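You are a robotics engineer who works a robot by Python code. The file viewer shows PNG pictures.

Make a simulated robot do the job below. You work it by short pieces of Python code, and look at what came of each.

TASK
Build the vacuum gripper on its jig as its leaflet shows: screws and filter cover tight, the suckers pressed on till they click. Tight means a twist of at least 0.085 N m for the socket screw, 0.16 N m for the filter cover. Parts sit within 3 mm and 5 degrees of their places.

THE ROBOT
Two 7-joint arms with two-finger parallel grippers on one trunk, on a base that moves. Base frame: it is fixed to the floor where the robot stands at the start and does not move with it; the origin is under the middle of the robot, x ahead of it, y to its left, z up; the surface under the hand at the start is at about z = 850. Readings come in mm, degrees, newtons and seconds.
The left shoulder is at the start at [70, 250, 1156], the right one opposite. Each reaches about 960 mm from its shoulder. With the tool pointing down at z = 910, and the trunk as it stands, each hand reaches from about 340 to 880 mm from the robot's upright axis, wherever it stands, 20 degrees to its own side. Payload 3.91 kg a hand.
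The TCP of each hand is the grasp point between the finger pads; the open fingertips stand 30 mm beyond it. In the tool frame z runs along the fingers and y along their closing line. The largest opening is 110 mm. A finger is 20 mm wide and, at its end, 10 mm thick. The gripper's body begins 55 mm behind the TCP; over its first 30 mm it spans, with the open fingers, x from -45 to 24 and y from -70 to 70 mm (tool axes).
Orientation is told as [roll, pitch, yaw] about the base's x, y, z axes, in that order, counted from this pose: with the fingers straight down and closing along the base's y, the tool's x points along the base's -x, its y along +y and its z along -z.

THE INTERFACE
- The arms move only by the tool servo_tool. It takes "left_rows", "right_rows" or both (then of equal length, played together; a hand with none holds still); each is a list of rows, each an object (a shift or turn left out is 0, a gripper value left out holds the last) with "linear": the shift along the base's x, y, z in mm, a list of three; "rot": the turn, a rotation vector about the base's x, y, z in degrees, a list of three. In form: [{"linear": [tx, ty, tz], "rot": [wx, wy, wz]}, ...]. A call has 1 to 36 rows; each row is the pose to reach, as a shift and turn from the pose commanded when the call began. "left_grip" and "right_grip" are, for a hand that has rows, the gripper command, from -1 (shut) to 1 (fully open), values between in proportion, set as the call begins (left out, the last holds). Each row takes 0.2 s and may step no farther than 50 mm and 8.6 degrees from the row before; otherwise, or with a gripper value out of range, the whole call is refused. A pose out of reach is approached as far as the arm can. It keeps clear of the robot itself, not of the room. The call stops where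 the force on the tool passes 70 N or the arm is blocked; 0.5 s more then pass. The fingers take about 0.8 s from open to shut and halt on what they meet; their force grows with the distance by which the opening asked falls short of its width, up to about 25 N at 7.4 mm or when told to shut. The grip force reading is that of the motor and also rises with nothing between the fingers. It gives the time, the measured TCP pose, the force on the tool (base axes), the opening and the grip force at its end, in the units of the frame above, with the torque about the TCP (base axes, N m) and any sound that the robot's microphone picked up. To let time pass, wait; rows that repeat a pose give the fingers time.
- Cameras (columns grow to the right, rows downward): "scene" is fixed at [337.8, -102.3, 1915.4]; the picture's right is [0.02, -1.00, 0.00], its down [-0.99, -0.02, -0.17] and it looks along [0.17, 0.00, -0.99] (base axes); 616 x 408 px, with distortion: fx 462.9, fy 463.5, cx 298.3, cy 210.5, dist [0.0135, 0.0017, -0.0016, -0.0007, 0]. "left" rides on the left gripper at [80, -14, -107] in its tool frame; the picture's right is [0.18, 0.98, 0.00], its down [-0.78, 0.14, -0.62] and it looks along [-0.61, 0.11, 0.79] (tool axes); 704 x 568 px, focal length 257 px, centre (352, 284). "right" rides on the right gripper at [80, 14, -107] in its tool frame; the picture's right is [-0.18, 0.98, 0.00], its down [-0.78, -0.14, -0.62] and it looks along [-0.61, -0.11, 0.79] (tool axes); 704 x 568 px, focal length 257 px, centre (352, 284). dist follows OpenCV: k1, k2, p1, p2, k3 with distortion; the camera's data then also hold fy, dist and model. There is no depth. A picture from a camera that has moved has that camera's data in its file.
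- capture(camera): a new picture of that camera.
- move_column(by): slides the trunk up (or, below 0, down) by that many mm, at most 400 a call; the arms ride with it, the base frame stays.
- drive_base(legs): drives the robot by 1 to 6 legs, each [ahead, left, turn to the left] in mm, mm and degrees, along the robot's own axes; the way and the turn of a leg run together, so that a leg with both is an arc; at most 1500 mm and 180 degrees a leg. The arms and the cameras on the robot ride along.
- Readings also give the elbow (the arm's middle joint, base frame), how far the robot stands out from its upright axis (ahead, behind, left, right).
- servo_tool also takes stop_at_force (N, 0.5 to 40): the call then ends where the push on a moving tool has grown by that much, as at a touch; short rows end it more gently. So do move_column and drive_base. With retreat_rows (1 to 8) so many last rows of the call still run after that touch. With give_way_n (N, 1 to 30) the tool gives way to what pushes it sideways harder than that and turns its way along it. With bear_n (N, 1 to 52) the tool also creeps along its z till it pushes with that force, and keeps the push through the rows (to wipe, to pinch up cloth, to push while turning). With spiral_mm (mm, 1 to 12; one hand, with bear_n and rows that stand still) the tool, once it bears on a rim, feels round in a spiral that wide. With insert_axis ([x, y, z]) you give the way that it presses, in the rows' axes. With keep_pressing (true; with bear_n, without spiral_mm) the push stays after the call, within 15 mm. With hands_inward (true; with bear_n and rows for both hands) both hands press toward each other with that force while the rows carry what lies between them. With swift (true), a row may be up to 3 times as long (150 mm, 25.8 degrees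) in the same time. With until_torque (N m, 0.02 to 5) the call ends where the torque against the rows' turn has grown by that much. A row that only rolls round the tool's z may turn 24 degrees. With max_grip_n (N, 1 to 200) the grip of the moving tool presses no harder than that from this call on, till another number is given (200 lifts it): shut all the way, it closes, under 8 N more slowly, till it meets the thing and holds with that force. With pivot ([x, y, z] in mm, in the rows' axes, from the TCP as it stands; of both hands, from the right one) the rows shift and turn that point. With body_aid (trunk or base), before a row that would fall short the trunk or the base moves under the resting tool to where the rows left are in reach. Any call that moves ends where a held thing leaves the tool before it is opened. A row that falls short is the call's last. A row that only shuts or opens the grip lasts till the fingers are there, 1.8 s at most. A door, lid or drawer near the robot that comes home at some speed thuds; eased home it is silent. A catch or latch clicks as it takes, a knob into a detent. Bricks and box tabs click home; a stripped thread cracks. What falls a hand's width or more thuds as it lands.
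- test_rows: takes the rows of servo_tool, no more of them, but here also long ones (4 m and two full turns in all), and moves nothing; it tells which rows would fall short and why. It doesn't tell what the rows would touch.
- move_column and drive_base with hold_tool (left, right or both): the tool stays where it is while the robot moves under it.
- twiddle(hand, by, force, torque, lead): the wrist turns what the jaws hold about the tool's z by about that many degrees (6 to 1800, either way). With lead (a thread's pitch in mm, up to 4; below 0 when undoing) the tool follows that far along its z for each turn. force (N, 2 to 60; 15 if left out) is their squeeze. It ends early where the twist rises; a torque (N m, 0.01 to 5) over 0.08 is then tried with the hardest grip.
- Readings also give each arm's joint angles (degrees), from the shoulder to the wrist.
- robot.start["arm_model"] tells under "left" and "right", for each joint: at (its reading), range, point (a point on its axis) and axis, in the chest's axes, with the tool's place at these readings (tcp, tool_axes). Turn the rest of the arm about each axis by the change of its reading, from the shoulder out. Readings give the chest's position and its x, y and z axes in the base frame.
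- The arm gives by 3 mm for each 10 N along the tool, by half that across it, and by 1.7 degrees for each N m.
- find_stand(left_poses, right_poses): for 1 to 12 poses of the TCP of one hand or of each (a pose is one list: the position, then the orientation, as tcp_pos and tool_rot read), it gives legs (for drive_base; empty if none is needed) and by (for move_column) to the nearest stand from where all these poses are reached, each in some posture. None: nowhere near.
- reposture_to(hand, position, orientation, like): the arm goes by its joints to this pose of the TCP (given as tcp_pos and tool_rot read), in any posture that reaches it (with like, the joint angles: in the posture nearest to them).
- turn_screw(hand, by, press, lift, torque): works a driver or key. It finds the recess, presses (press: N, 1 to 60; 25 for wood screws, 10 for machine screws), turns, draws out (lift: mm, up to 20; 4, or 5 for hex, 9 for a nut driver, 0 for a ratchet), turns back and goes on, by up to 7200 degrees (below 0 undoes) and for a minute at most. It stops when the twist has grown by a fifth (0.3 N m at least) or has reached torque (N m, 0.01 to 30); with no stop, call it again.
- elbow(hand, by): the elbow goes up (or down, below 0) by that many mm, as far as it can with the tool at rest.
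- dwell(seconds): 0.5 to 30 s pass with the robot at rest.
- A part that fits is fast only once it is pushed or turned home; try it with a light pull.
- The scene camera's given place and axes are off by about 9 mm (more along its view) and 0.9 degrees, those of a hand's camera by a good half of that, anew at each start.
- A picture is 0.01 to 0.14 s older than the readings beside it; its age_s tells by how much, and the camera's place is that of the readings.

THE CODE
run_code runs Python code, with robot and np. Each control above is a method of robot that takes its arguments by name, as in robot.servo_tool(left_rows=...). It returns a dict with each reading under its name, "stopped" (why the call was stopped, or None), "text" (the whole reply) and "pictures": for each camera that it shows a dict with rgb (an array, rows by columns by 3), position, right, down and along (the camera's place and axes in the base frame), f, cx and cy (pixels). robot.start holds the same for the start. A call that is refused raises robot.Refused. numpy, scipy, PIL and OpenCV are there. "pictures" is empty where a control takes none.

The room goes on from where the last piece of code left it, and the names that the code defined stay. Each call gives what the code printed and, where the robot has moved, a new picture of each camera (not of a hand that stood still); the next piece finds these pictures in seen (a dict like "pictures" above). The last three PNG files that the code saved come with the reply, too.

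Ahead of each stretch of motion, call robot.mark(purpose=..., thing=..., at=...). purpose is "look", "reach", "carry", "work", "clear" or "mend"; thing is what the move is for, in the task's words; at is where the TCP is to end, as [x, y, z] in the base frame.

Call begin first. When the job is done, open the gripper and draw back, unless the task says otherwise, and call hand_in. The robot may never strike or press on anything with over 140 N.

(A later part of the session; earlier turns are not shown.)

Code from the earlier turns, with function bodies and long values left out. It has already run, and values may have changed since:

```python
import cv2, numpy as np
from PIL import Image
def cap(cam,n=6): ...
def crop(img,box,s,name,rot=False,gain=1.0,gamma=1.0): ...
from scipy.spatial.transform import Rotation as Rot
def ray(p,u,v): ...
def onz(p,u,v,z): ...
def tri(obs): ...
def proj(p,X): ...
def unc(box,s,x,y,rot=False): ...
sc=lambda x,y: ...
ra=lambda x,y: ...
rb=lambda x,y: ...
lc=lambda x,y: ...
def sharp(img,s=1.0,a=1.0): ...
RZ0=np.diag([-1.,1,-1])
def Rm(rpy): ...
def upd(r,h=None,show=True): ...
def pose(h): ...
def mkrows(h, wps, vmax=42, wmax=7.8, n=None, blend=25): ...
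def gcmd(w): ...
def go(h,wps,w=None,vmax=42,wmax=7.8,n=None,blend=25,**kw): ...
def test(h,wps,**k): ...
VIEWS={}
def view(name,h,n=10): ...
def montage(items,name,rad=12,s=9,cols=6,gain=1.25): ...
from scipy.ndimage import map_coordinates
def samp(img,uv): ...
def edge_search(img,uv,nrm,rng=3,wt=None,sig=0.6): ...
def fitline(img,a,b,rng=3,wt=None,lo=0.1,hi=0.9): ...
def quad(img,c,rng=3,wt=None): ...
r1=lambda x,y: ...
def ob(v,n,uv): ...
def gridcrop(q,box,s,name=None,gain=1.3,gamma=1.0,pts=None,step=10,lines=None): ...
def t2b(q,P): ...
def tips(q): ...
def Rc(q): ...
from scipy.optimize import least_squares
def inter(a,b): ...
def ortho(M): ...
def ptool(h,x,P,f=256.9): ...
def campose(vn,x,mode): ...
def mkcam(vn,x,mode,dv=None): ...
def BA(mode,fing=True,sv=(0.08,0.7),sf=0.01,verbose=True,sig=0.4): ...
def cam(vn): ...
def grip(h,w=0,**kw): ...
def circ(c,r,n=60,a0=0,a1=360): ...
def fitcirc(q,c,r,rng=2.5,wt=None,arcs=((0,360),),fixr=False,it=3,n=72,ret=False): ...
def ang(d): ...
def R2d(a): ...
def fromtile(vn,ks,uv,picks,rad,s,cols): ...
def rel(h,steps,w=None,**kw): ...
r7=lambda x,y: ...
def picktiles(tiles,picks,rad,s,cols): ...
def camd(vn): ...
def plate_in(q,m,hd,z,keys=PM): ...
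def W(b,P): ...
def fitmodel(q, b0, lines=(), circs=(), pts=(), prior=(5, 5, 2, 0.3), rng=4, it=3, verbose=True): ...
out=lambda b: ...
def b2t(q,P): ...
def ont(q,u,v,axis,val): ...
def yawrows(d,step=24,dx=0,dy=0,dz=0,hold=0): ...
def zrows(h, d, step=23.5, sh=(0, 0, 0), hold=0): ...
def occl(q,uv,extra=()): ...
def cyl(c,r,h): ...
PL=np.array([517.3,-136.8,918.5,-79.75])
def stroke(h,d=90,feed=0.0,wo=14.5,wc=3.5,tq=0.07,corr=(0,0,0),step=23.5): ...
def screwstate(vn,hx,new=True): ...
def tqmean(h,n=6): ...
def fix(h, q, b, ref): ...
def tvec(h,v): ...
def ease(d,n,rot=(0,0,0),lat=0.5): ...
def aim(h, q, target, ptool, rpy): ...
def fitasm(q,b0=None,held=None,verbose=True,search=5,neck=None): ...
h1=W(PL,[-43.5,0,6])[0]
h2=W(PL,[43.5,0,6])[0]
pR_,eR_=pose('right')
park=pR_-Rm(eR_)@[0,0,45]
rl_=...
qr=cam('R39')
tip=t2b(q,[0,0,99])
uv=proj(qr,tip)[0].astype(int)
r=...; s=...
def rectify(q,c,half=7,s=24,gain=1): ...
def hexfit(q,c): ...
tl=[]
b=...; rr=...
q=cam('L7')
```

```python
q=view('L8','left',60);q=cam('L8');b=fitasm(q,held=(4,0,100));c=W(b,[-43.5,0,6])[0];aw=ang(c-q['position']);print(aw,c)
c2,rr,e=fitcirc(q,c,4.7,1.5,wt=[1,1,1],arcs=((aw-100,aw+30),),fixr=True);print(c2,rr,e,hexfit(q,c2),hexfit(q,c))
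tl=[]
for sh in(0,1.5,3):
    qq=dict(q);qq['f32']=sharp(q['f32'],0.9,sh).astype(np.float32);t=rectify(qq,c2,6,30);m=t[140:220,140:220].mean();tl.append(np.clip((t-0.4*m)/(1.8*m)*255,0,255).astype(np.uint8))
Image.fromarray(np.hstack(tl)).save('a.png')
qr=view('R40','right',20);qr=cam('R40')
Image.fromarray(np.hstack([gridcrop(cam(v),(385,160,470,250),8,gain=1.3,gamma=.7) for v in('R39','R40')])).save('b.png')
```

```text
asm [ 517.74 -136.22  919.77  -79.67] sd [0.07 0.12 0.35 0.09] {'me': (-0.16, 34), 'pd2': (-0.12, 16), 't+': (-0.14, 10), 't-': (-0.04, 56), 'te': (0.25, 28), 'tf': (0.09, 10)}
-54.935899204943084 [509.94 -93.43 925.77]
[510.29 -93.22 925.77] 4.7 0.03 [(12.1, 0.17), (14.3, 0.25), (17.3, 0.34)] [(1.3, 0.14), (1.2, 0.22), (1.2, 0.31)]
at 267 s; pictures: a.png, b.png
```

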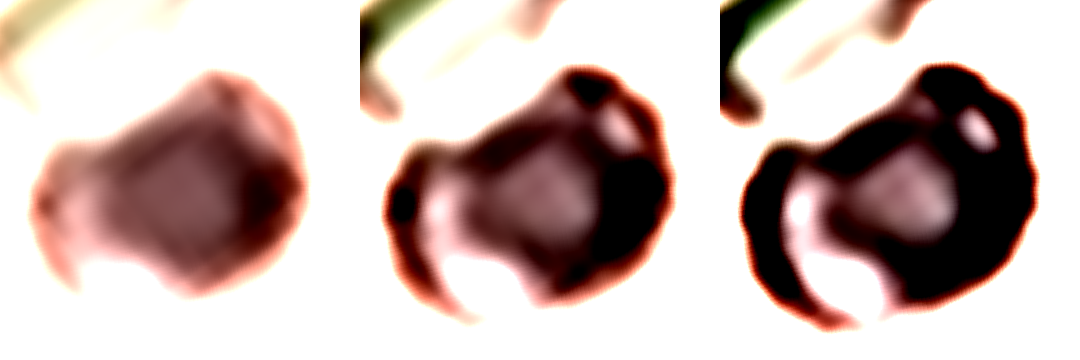

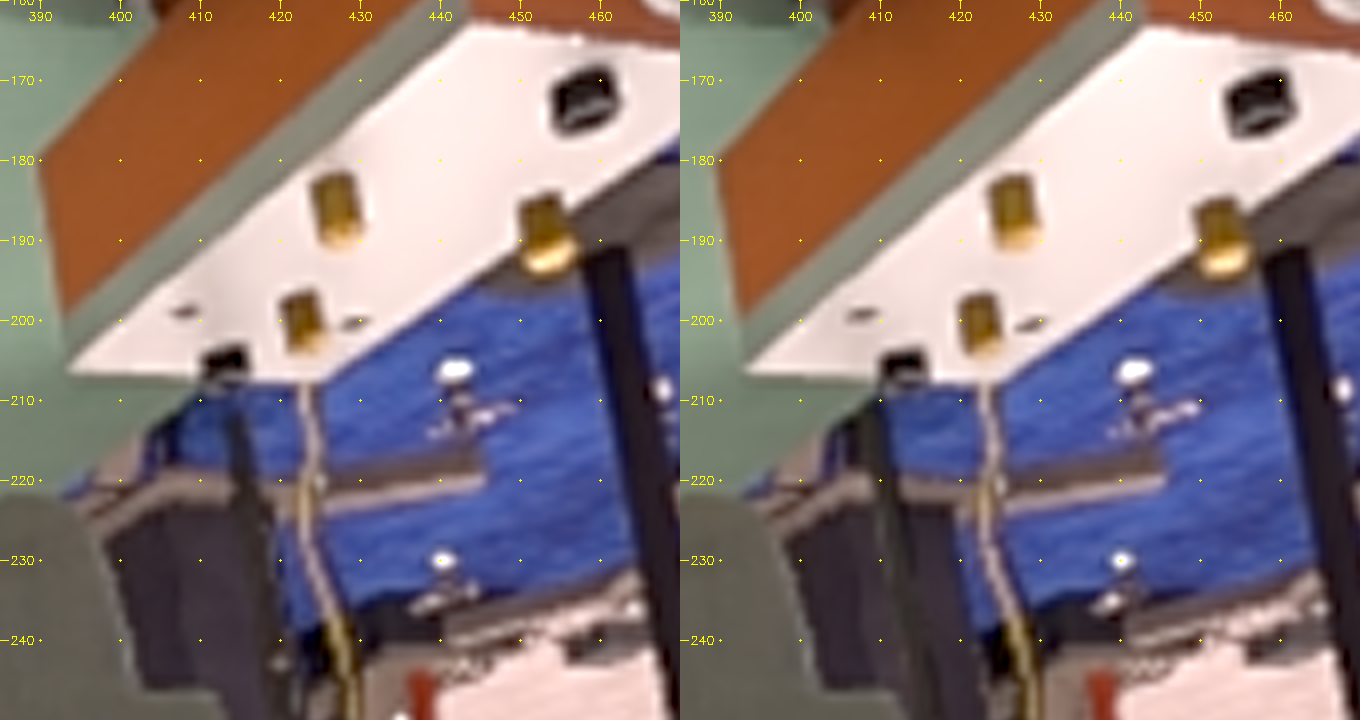

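```python
q5=cam('L5');o1,d1=ray(q5,570,256);_,d2=ray(q5,588,395);n=np.cross(d1,d2);o,d=ray(camd('S0'),120,166);print('sign top',o+d*((o1-o)@n)/(d@n))
q=cam('L8');print(ont(q,354.6,200.0,2,98.5))
KT=np.array([-1.6,0.6,98.5]);KA=np.array([-1.4,0.4,83.]);KA/=np.linalg.norm(KA)
def keyrpy(yaw):
    R=Rm([0,0,yaw]);a=R@KA;ax=np.cross(a,[0,0,-1]);R=Rot.from_rotvec(ax).as_matrix()@R;return Rot.from_matrix(R@RZ0).as_euler('xyz',degrees=True)
robot.mark(purpose='mend',thing='socket screw',at=[h1[0],h1[1],1026])
d,w_=aim('left',q,W(b,[-43.5,0,9.5])[0],KT,keyrpy(-29));print(d,w_,keyrpy(-29))
r=rel('left',[(*(d*f),*(w_*f)) for f in(0.15,0.38,0.62,0.85,1)]);print(r['left_elbow'])
def keystate(vn,hx,show=True):
    q=view(vn,'left',12);q=cam(vn);b=fitasm(q,held=(4,0,100),verbose=False);s=b2t(q,W(b,[hx,0,6]))[0];print(vn,'head top in tool',s,'plate',b)
    if show: gridcrop(q,(335,175,375,215),22,'b.png',gain=1.8,gamma=.6,lines=[proj(q,circ(W(b,[hx,0,6])[0],4.75)),proj(q,circ(W(b,[hx,0,0])[0],4.75))])
    return q,b,s
q,b,s=keystate('L9',-43.5)
```

```text
sign top [ 554.62  214.28 1116.38]
[-1.43  0.58 98.5 ]
[-3.07 -4.77 -2.42] [-0.8  -0.1  33.91] [ -0.28   0.97 -29.  ]
left t 268.4 stop None pos [509.7, -92.8, 1027.7] rot [-0.3, 1.2, -29.5] F [-1.0, 0.4, -1.1] T [0.03, 0.01, 0.0] w 4.4 gf 24.9 q [92.7, 6.4, -84.6, 104.8, 95.1, -94.8, 69.5]
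   extra {"left joints allow a turn about the tool's z of": [240.0, -100.0]}
[543.9, 276.4, 1184.1]
L9 head top in tool [ -2.49   0.5  103.88] plate [ 517.84 -135.77  917.79  -79.54]
at 268 s; pictures: scene, left, b.png
```

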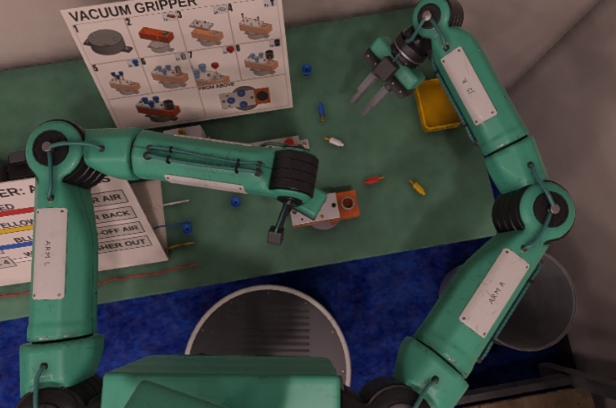

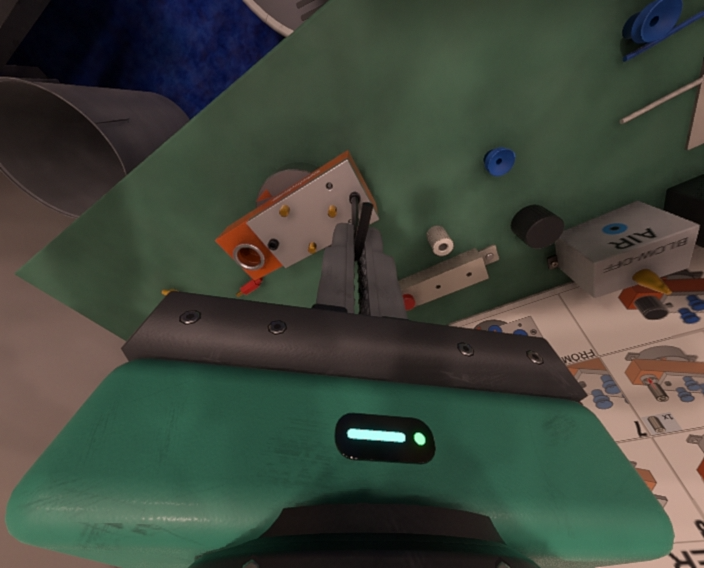

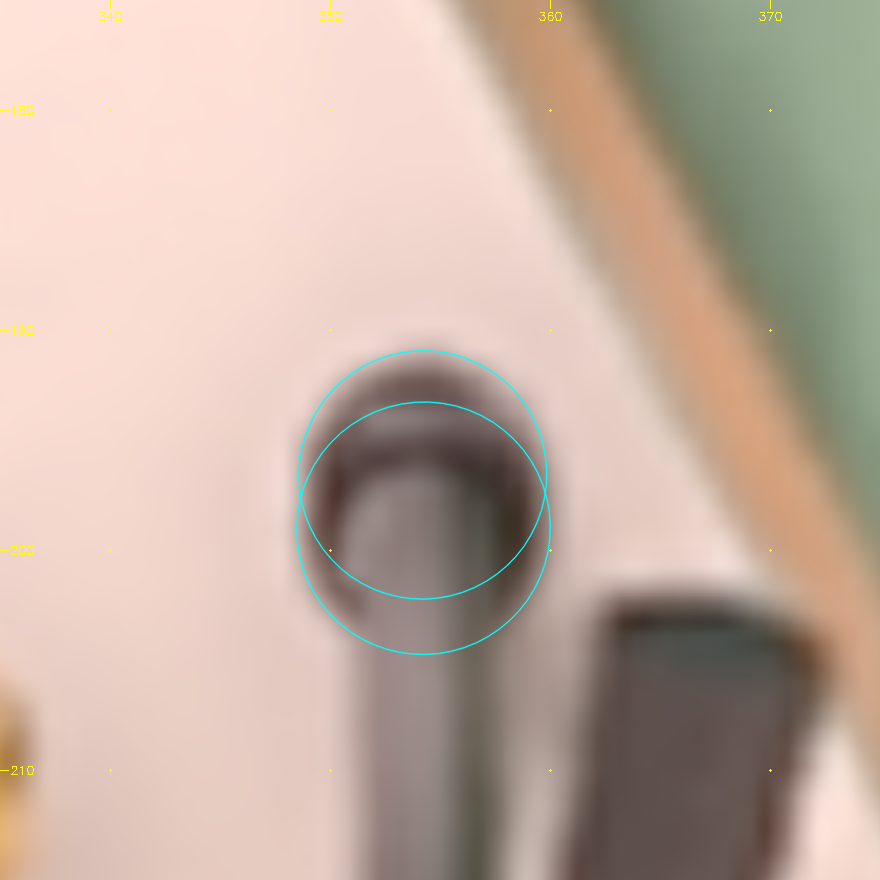

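```python
r=upd(robot.elbow(hand='left',by=90),'left');print(r['left_elbow'])
q,b,s=keystate('L10',-43.5)
KT=np.array([-1.5,0.6,98.5])
robot.mark(purpose='work',thing='socket screw',at=[h1[0],h1[1],1019])
d,w_=aim('left',q,W(b,[-43.5,0,6])[0],KT,q['rpy']);print(d)
zs=np.arange(-1,d[2]-6,-1.1)
r=rel('left',[(d[0],d[1],z) for z in zs],stop_at_force=3)
q,b,s=keystate('L11',-43.5)
qr=view('R41','right',12);gridcrop(qr,(395,185,435,225),20,'a.png',gain=1.3,gamma=.7)
```

```text
left t 269.5 stop None pos [508.9, -94.3, 1027.5] rot [-0.2, 0.8, -29.0] F [1.4, -0.3, 0.3] T [0.01, 0.01, 0.03] w 4.4 gf 24.9 q [106.7, 6.0, -97.9, 105.2, 105.2, -80.2, 67.7]
[529.8, 271.5, 1278.3]
L10 head top in tool [ -2.8    0.58 103.54] plate [ 518.22 -137.51  917.93  -79.36]
[ 1.06 -0.62 -5.06]
left t 270.5 stop stopped in row 2 (left hand): the force on the tool changed by as much as was asked; the commanded pose now lies on the row's line, as far along as the tool got pos [509.2, -94.4, 1027.6] rot [-0.2, 0.8, -29.0] F [-0.2, -0.6, 0.1] T [-0.03, 0.04, -0.01] w 4.4 gf 24.4 q [106.6, 6.0, -97.8, 105.1, 105.2, -80.3, 67.7]
   extra {"left joints allow a turn about the tool's z of": [240.0, -140.0], 'stopped in row 2 (left hand)': "the force on the tool changed by as much as was asked; the commanded pose now lies on the row's line, as far along as the tool got"}
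L11 head top in tool [ -2.36   0.54 103.61] plate [ 518.11 -137.44  917.97  -79.36]
at 270 s; pictures: scene, b.png, a.png
```

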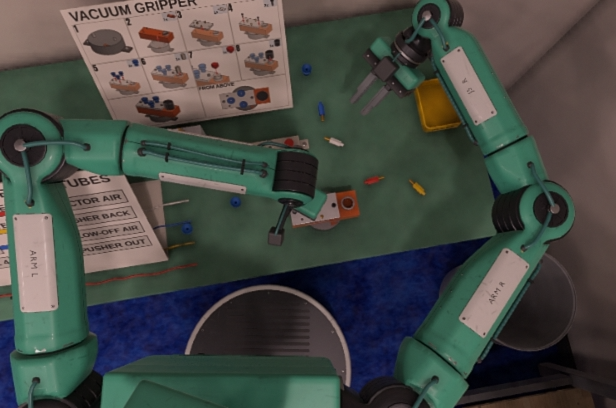

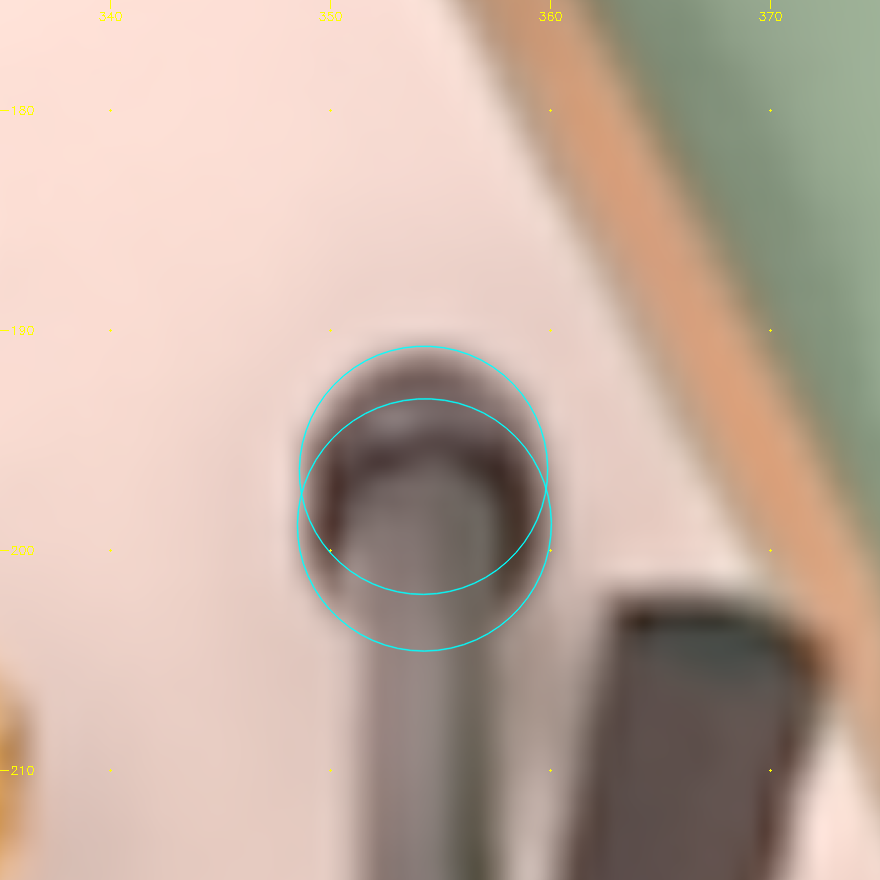

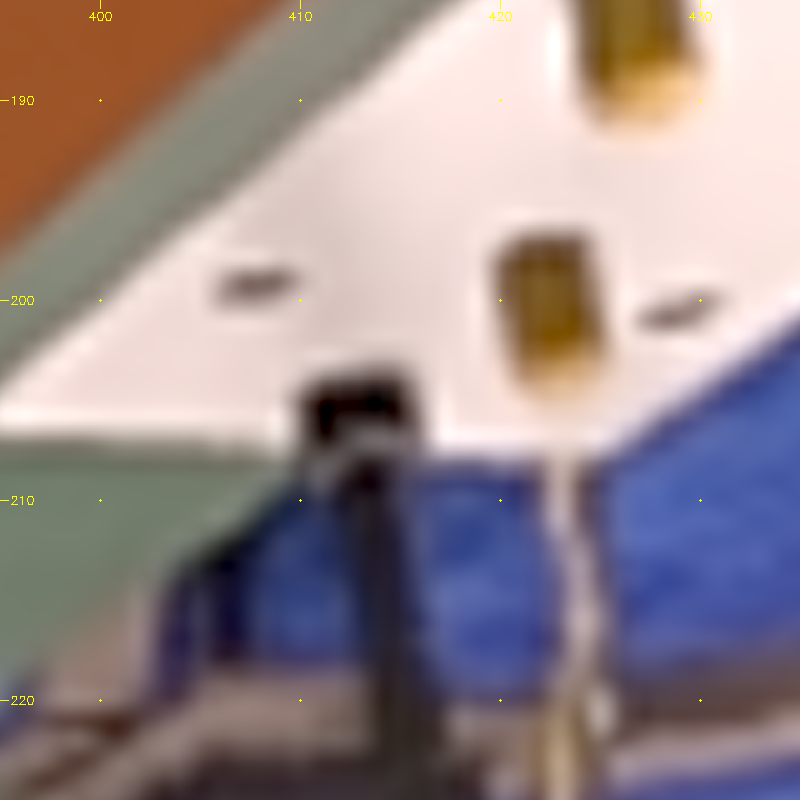

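```python
KT=np.array([-2.9,0.7,103.4])
sh=tvec('left',[0.35,-0.05,0])
piv=tvec('left',KT).tolist()
r=rel('left',[(sh[0],sh[1],0,0)]*2+[(sh[0],sh[1],0,-2.2*i) for i in range(1,34)],bear_n=4,until_torque=0.06,pivot=piv);print(r['text'][-300:],r['left_elbow'])
q,b,s=keystate('L12',-43.5)
```

```text
left t 272.6 stop stopped in row 9 (left hand): the torque grew by the amount asked; the commanded pose is now the measured one pos [510.0, -92.2, 1023.1] rot [0.0, 1.1, -39.4] F [0.3, 0.4, -0.1] T [0.04, 0.01, 0.02] w 4.5 gf 25.2 q [105.3, 6.0, -97.0, 104.8, 104.2, -81.6, 57.2]
   extra {"left joints allow a turn about the tool's z of": [230.0, -150.0], 'stopped in row 9 (left hand)': 'the torque grew by the amount asked; the commanded pose is now the measured one'}
t x, y, heading: [76.4, 0.2, -0.1]
stands out: [795.0, 290.0, 335.0, 567.0]
chest position: [80.9, -0.5, 1165.2]
chest axes: [[1.0, 0.0, -0.0045], [0.0, 1.0, 0.0014], [0.0045, -0.0014, 1.0]]
stopped in row 9 (left hand): the torque grew by the amount asked; the commanded pose is now the measured one [531.8, 272.3, 1269.3]
L12 head top in tool [ -1.75  -0.19 100.69] plate [ 517.51 -135.03  916.39  -79.71]
at 273 s; pictures: scene, left, b.png
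```

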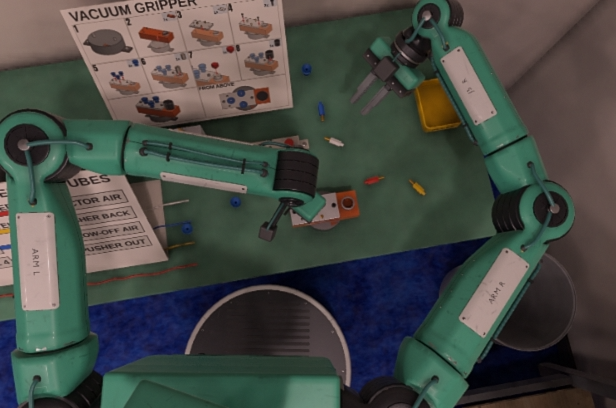

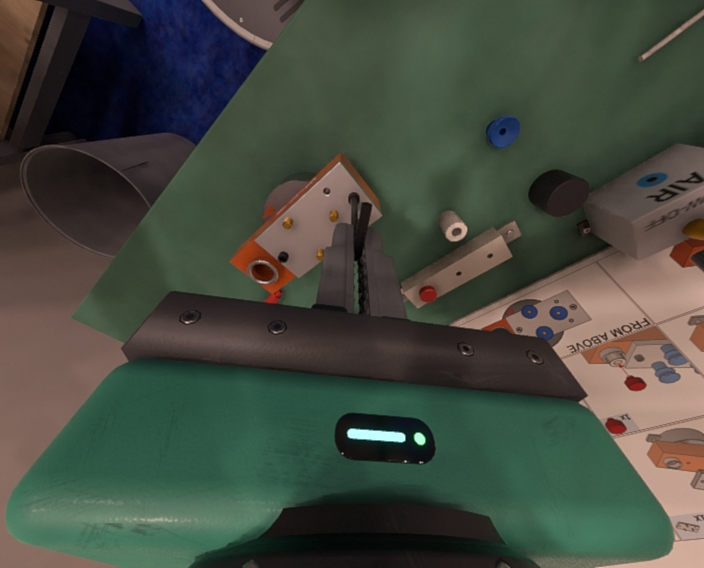

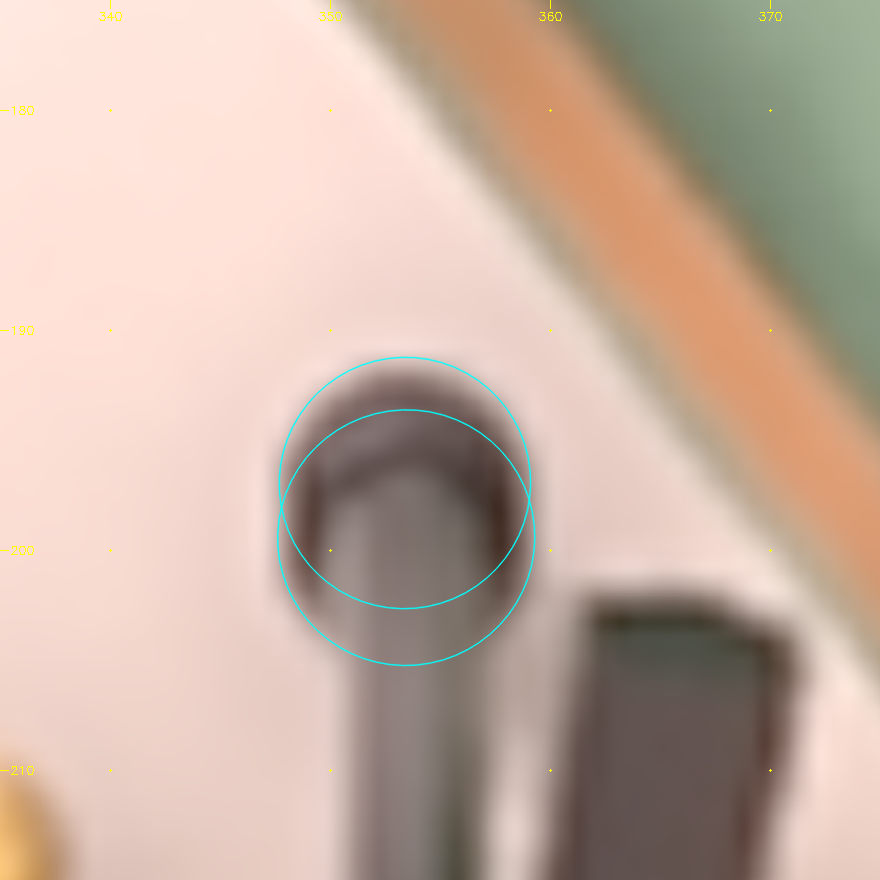

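```python
piv=tvec('left',s).tolist()
r=rel('left',[(0,0,-0.7,-1.2*i) for i in range(1,37)],until_torque=0.12,pivot=piv);print(r['text'][-200:],r['left_elbow'])
q,b,s=keystate('L13',-43.5)
Image.fromarray(np.hstack([gridcrop(cam(v),(335,185,385,270),11,gain=1.8,gamma=.6) for v in('L12','L13')])).save('b.png')
```

```text
left t 273.8 stop stopped in row 4 (left hand): the torque grew by the amount asked; the commanded pose is now the measured one pos [509.8, -92.5, 1023.1] rot [-0.1, 1.1, -41.6] F [0.1, -0.8, 0.2] T [0.02, 0.03, 0.03] w 4.5 gf 25.3 q [105.1, 5.9, -96.8, 104.7, 104.1, -82.0, 55.2]
   extra {"left joints allow a turn about the tool's z of": [220.0, -150.0], 'stopped in row 4 (left hand)': 'the torque grew by the amount asked; the commanded pose is now the measured one'}
0.5, 1165.2]
chest axes: [[1.0, 0.0, -0.0044], [0.0, 1.0, 0.0014], [0.0044, -0.0014, 1.0]]
stopped in row 4 (left hand): the torque grew by the amount asked; the commanded pose is now the measured one [530.3, 269.4, 1270.3]
L13 head top in tool [ -1.78   0.12 100.38] plate [ 517.43 -135.24  916.7   -79.7 ]
at 274 s; pictures: scene, b.png
```

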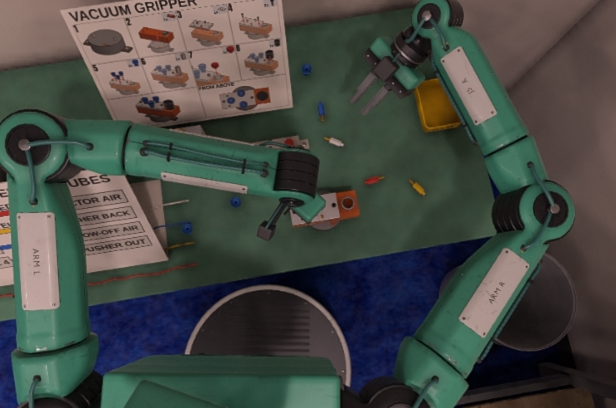

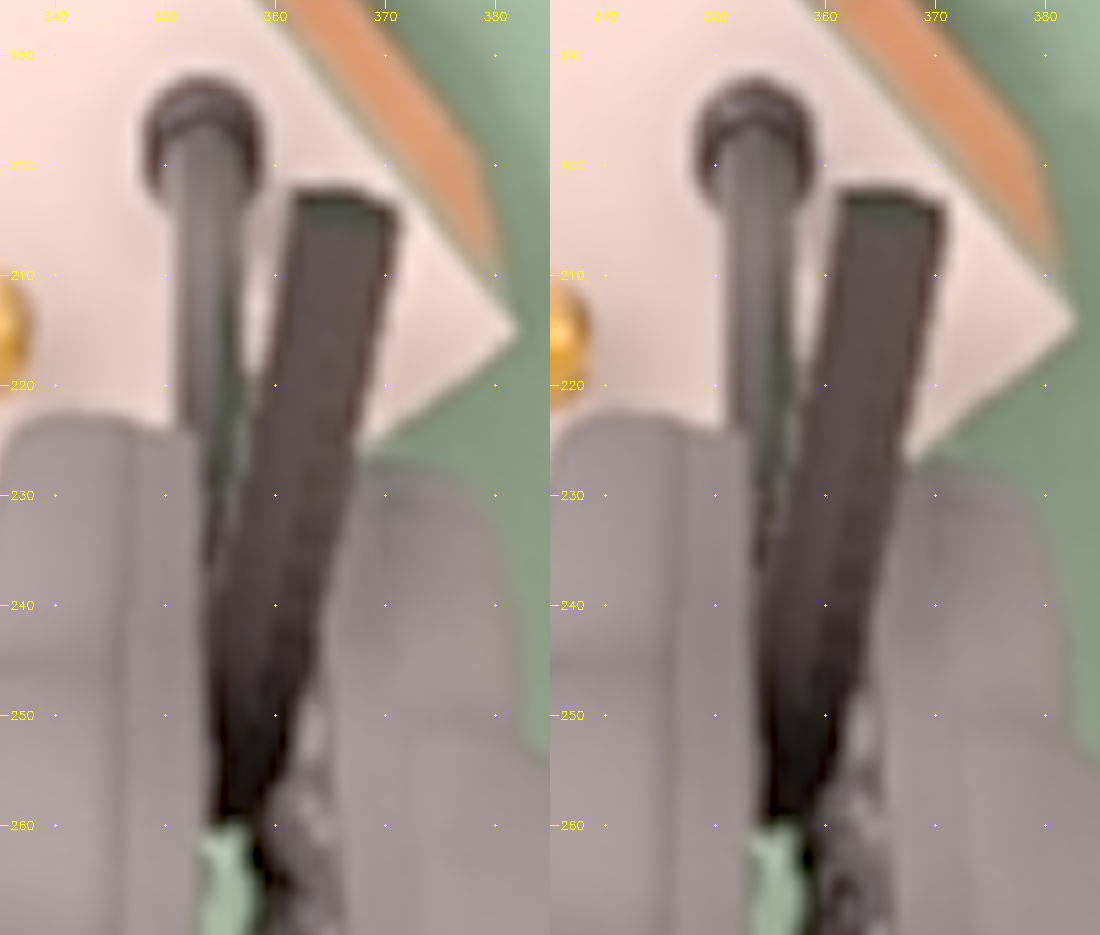

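```python
r=rel('left',[(0,0,-0.3,-0.35*i) for i in range(1,15)],until_torque=0.11,pivot=piv);print(r['text'][-160:])
```

```text
left t 277.1 stop stopped in row 9 (left hand): the torque grew by the amount asked; the commanded pose is now the measured one pos [509.8, -92.1, 1023.1] rot [0.2, 1.2, -44.4] F [-1.1, 0.6, -1.5] T [0.03, -0.05, 0.1] w 4.5 gf 24.8 q [104.9, 5.9, -96.6, 104.7, 103.7, -82.3, 52.4]
   extra {"left joints allow a turn about the tool's z of": [220.0, -150.0], 'stopped in row 9 (left hand)': 'the torque grew by the amount asked; the commanded pose is now the measured one'}
3], [0.0001, 1.0, 0.0013], [0.0043, -0.0013, 1.0]]
stopped in row 9 (left hand): the torque grew by the amount asked; the commanded pose is now the measured one
at 277 s; pictures: scene
```

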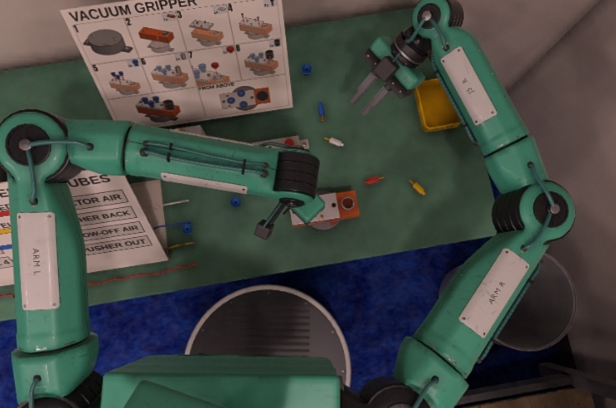

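```python
q,b,s=keystate('L14',-43.5,False)
KT=np.array([-2.0,0.3,103.4])
robot.mark(purpose='carry',thing='hex key',at=[h2[0],h2[1],1030])
d,w_=aim('left',q,W(b,[43.5,0,8.5])[0],KT,keyrpy(-29));print(d,w_)
rows=[(0,0,1,0,0,1),(0,0,6,0,0,1.2),(0,0,13,0,0,1.5)]+[(d[0]*f,d[1]*f,z,*(w_*max(f,.1))) for f,z in((.12,16),(.38,17),(.68,16),(.9,13),(1,9),(1,d[2]))]
r=rel('left',rows);print(r['left_elbow'])
q,b,s=keystate('L15',43.5)
```

```text
L14 head top in tool [ -2.17  -0.36 100.4 ] plate [ 517.44 -134.98  916.68  -79.94]
[ 15.11 -85.41   5.5 ] [-0.52  0.1  15.41]
left t 279.3 stop stopped in row 9 (left hand): the held thing left the tool; the commanded pose is now the measured one pos [523.5, -178.7, 1033.1] rot [-0.2, 0.9, -29.2] F [0.3, 1.1, -0.2] T [0.01, 0.04, 0.0] w 0.0 gf 19.9 q [105.5, -5.7, -96.5, 90.1, 106.2, -82.3, 64.6]
   extra {"left joints allow a turn about the tool's z of": [230.0, -120.0], 'stopped in row 9 (left hand)': 'the held thing left the tool; the commanded pose is now the measured one'}
[528.8, 191.4, 1268.7]
L15 head top in tool [ -3.15  -2.32 109.27] plate [ 514.38 -139.21  917.8   -77.98]
at 279 s; pictures: scene, left, b.png
```

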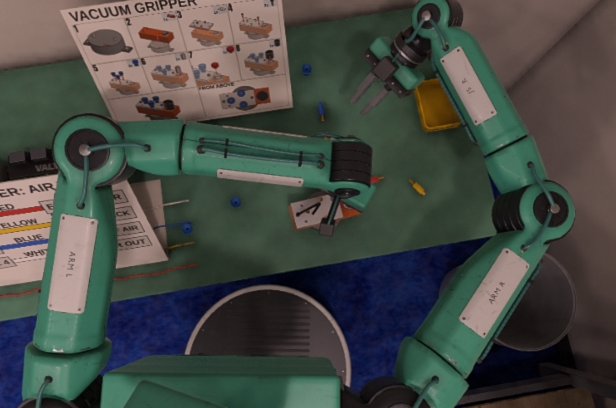

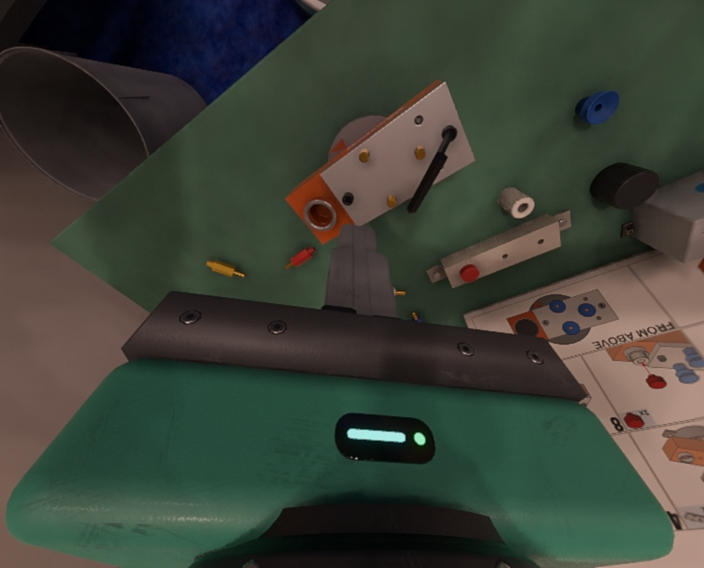

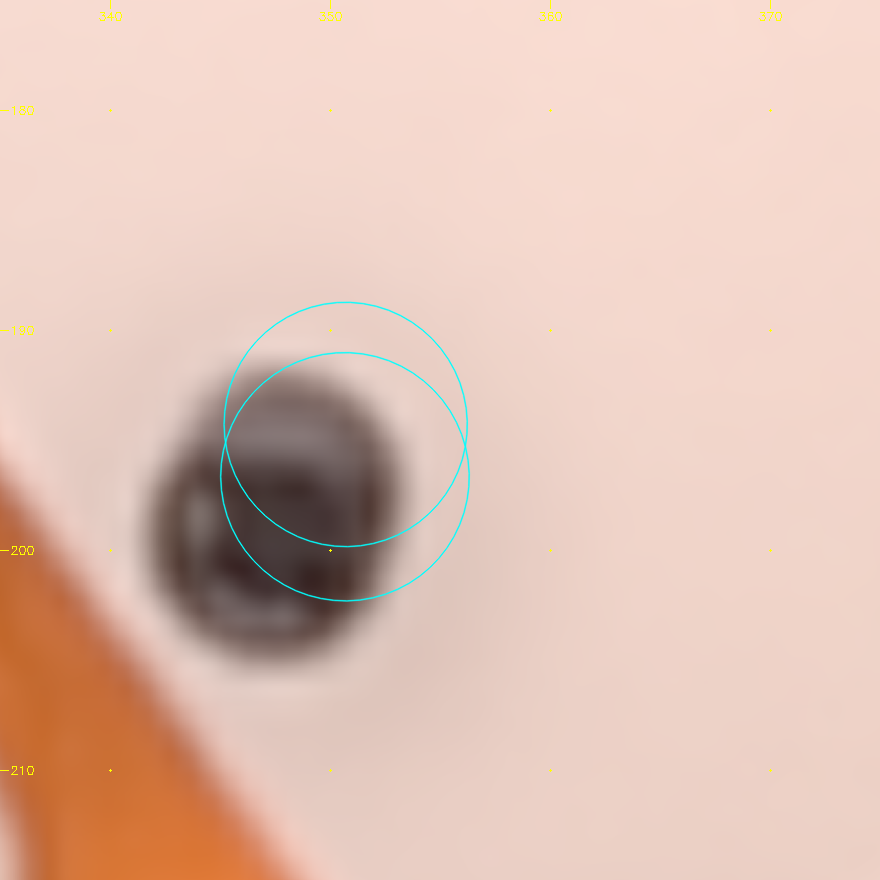

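```python
view('S3','scene',16);view('R42','right',16);view('L16','left',20)
q=cam('L16');qr=cam('R42')
def box(b): 
    return [W(b,[(-52.5,-28,z),(-52.5,28,z),(x1,28,z),(x1,-28,z),(-52.5,-28,z)]) for z,x1 in((0,52.5),(-8,97.5),(-38,97.5))]
gridcrop(q,(270,60,500,260),5,'a.png',gain=1.4,gamma=.8,step=20,lines=[proj(q,box(PL)[0]),proj(q,circ([521.5,-159,878.5],44))])
Image.fromarray(np.hstack([gridcrop(cam(v),(380,70,540,270),4.5,gain=1.2,gamma=.7,step=20) for v in('R41','R42')])).save('b.png')
Image.fromarray(np.hstack([gridcrop(VIEWS[v],(280,180,370,240),8,gain=1.4,gamma=.8) for v in('S2','S3')])).save('c.png')
```

```text
at 279 s; pictures: a.png, b.png, c.png
```

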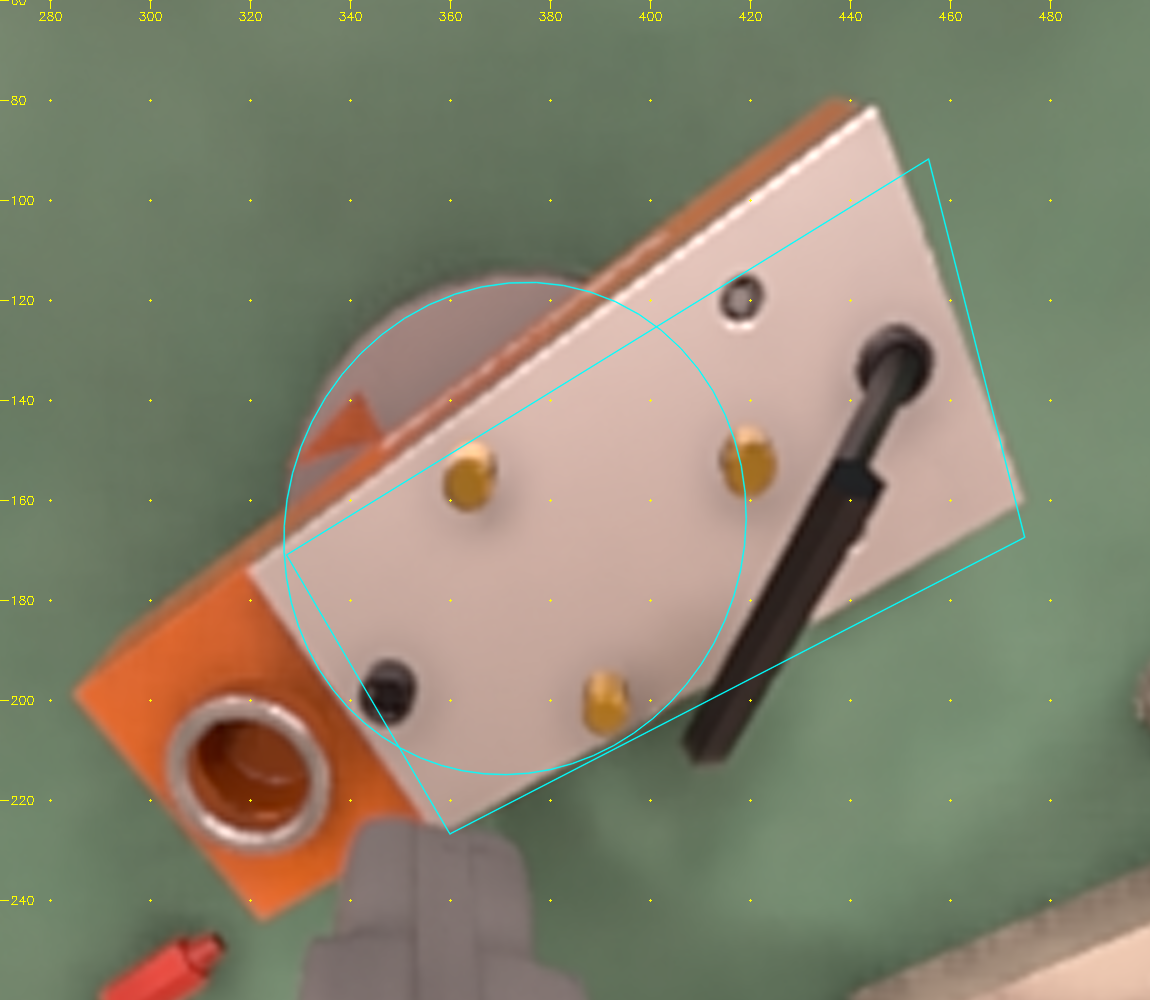

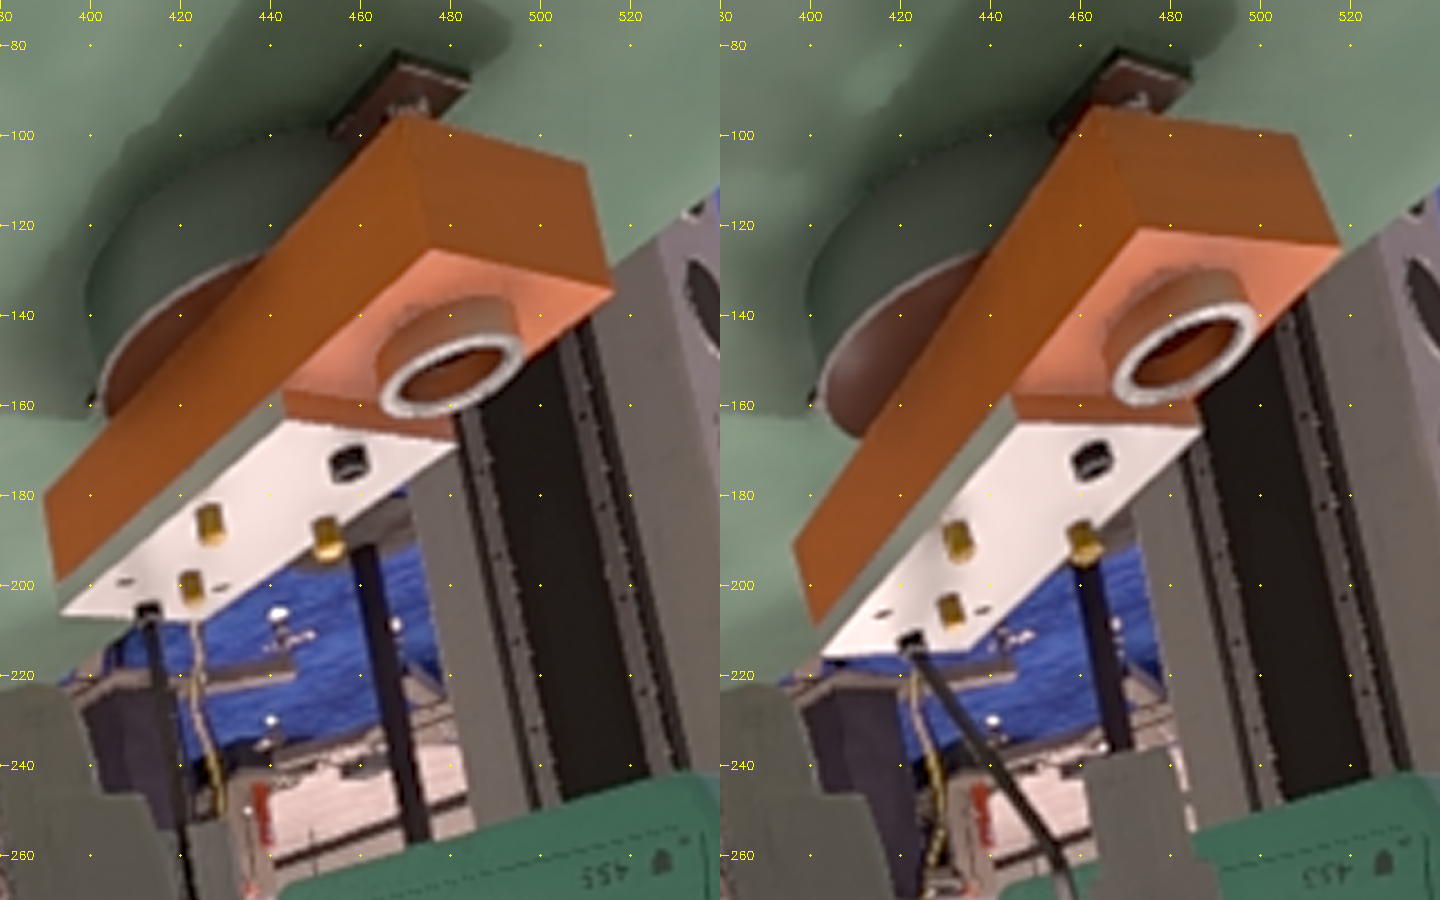

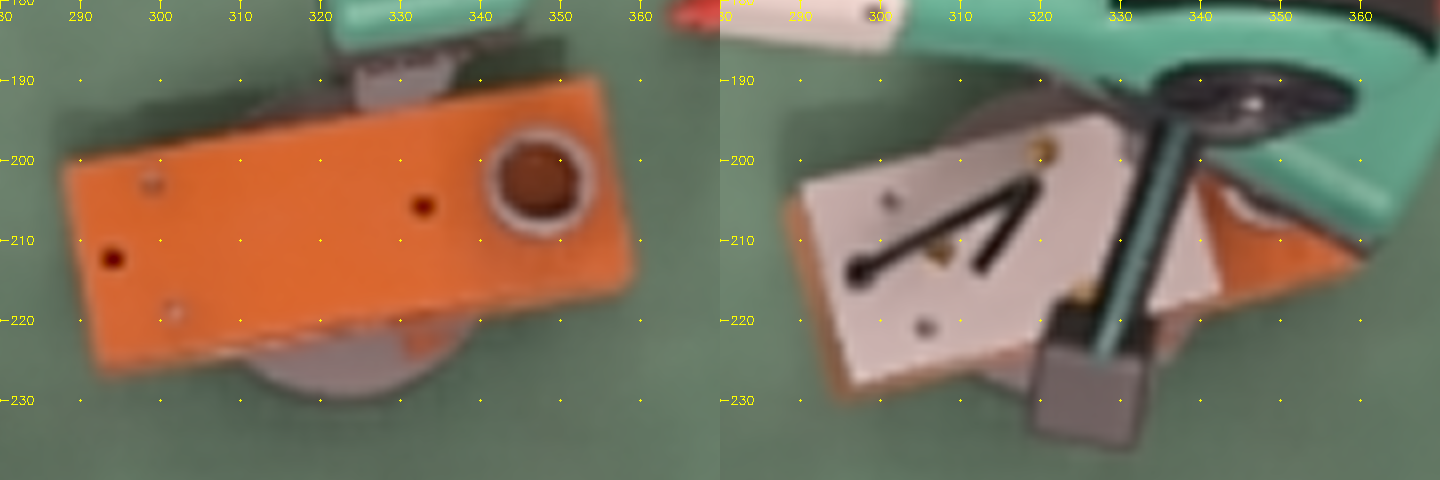

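```python
qL=cam('L16');qR=cam('R42');qS=cam('S3')
# register each view on the fixed jig / earlier pose
jl=fitcirc(qL,[521.5,-159,879],44,3,arcs=((140,235),),wt=[-1,0.5,-0.5],fixr=True)[0];j0=W(PL,[22.5,0,0])[0];print('jig in L16',jl,j0)
c42=lambda x,y:(380+(x-720)/4.5,70+y/4.5);c41=lambda x,y:(380+x/4.5,70+y/4.5);cl=lambda x,y:(270+x/5,60+y/5);cs=lambda x,y:(280+(x-720)/8,180+y/8)
MP={'a':(-52.5,28,0),'b':(-52.5,-28,0),'c':(52.5,28,0),'d':(52.5,-28,0),'e':(97.5,28,-8),'f':(97.5,-28,-8),'g':(97.5,28,-38),'h':(97.5,-28,-38),'i':(-52.5,28,-38)}
o41=dict(a=(58,613),c=(284,419),d=(459,443),e=(429,248),f=(616,291),g=(405,116),h=(583,165),i=(43,497))
o42=dict(a=(820,657),c=(1019,422),d=(1204,429),e=(1139,227),f=(1342,246),g=(1093,103),h=(1294,135),i=(791,547))
oL=dict(a=(1026,499),b=(874,103),d=(246,569),e=(262,922),f=(72,694))
def shifted(q,t): z=dict(q);z['position']=q['position']+t;z['tcp']=q.get('tcp',0)+t;return z
tR=least_squares(lambda t:np.r_[np.concatenate([proj(shifted(cam('R41'),t),W(PL,MP[k]))[0]-c41(*v) for k,v in o41.items()]),t/5],np.zeros(3));print(tR.x,tR.fun)
qR=shifted(cam('R41'),tR.x);qR['f32']=VIEWS['R42']['f32'];qL=shifted(qL,np.r_[(j0-jl)[:2],0])
def W6(x,P): return x[:3]+np.atleast_2d(P)@Rot.from_euler('xyz',x[3:],degrees=True).as_matrix().T
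s6=least_squares(lambda x:np.concatenate([proj(qR,W6(x,MP[k]))[0]-c42(*v) for k,v in o42.items()]+[proj(qL,W6(x,MP[k]))[0]-cl(*v) for k,v in oL.items()]),np.r_[PL[:3],0,0,PL[3]]);B6=s6.x;print('body',B6,s6.fun)
print('big hole',W6(B6,[-7.5,0,-38]),'pin',W(PL,[-7.5,0,-38]),'small hole',W6(B6,[52.5,0,-38]),'pin',W(PL,[52.5,0,-38]),'socket',W6(B6,[-43.5,0,6]))
kb,e1=tri([(qL,*cl(706,752)),(qS,*cs(1033,182)),(qR,*c42(1064,862))]);ke,e2=tri([(qL,*cl(860,478)),(qS,*cs(978,272))]);k0=W6(B6,[-43.5,0,4])[0]
print('bend',kb,e1,'end',ke,e2,'long',np.linalg.norm(kb-k0),(kb-k0)/np.linalg.norm(kb-k0),'short',np.linalg.norm(ke-kb),(ke-kb)/np.linalg.norm(ke-kb))
gridcrop(qR,(405,195,485,295),10,'a.png',gain=1.4,gamma=.7,lines=[proj(qR,[k0,kb,ke])])
gridcrop(qL,(395,115,470,220),10,'b.png',gain=2,gamma=.7)
```

```text
jig in L16 [ 520.25 -159.1   879.  ] [ 521.3  -158.94  918.5 ]
[ 2.34 -1.78 -1.26] [-0.42 -0.68  0.07 -0.73 -1.06 -0.57  0.63  0.02 -0.05 -0.04 -0.07  0.16  1.17  1.06 -0.9   0.56  0.47 -0.36 -0.25]
body [ 512.73 -143.08  926.53    2.01    7.6   -74.21] [-0.47 -0.7  -1.03 -0.7  -0.98 -1.   -0.59 -0.12  0.09  0.03 -0.22  1.92  0.29  0.75 -0.28  0.92 -0.74  0.47 -0.68 -0.09 -0.44 -0.01 -0.65 -0.42 -0.59 -0.28]
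big hole [[ 510.62 -130.73  889.88]] pin [[ 515.97 -129.42  880.5 ]] small hole [[ 526.81 -187.96  881.95]] pin [[ 526.64 -188.46  880.5 ]] socket [[ 501.01 -102.41  938.23]]
bend [ 510.21 -145.72 1018.68] [0.9  1.58 2.07] end [ 486.39 -131.02 1032.62] [0.19 0.19] long 93.69352038700477 [ 0.1  -0.47  0.88] short 31.27414020139795 [-0.76  0.47  0.45]
at 279 s; pictures: a.png, b.png
```

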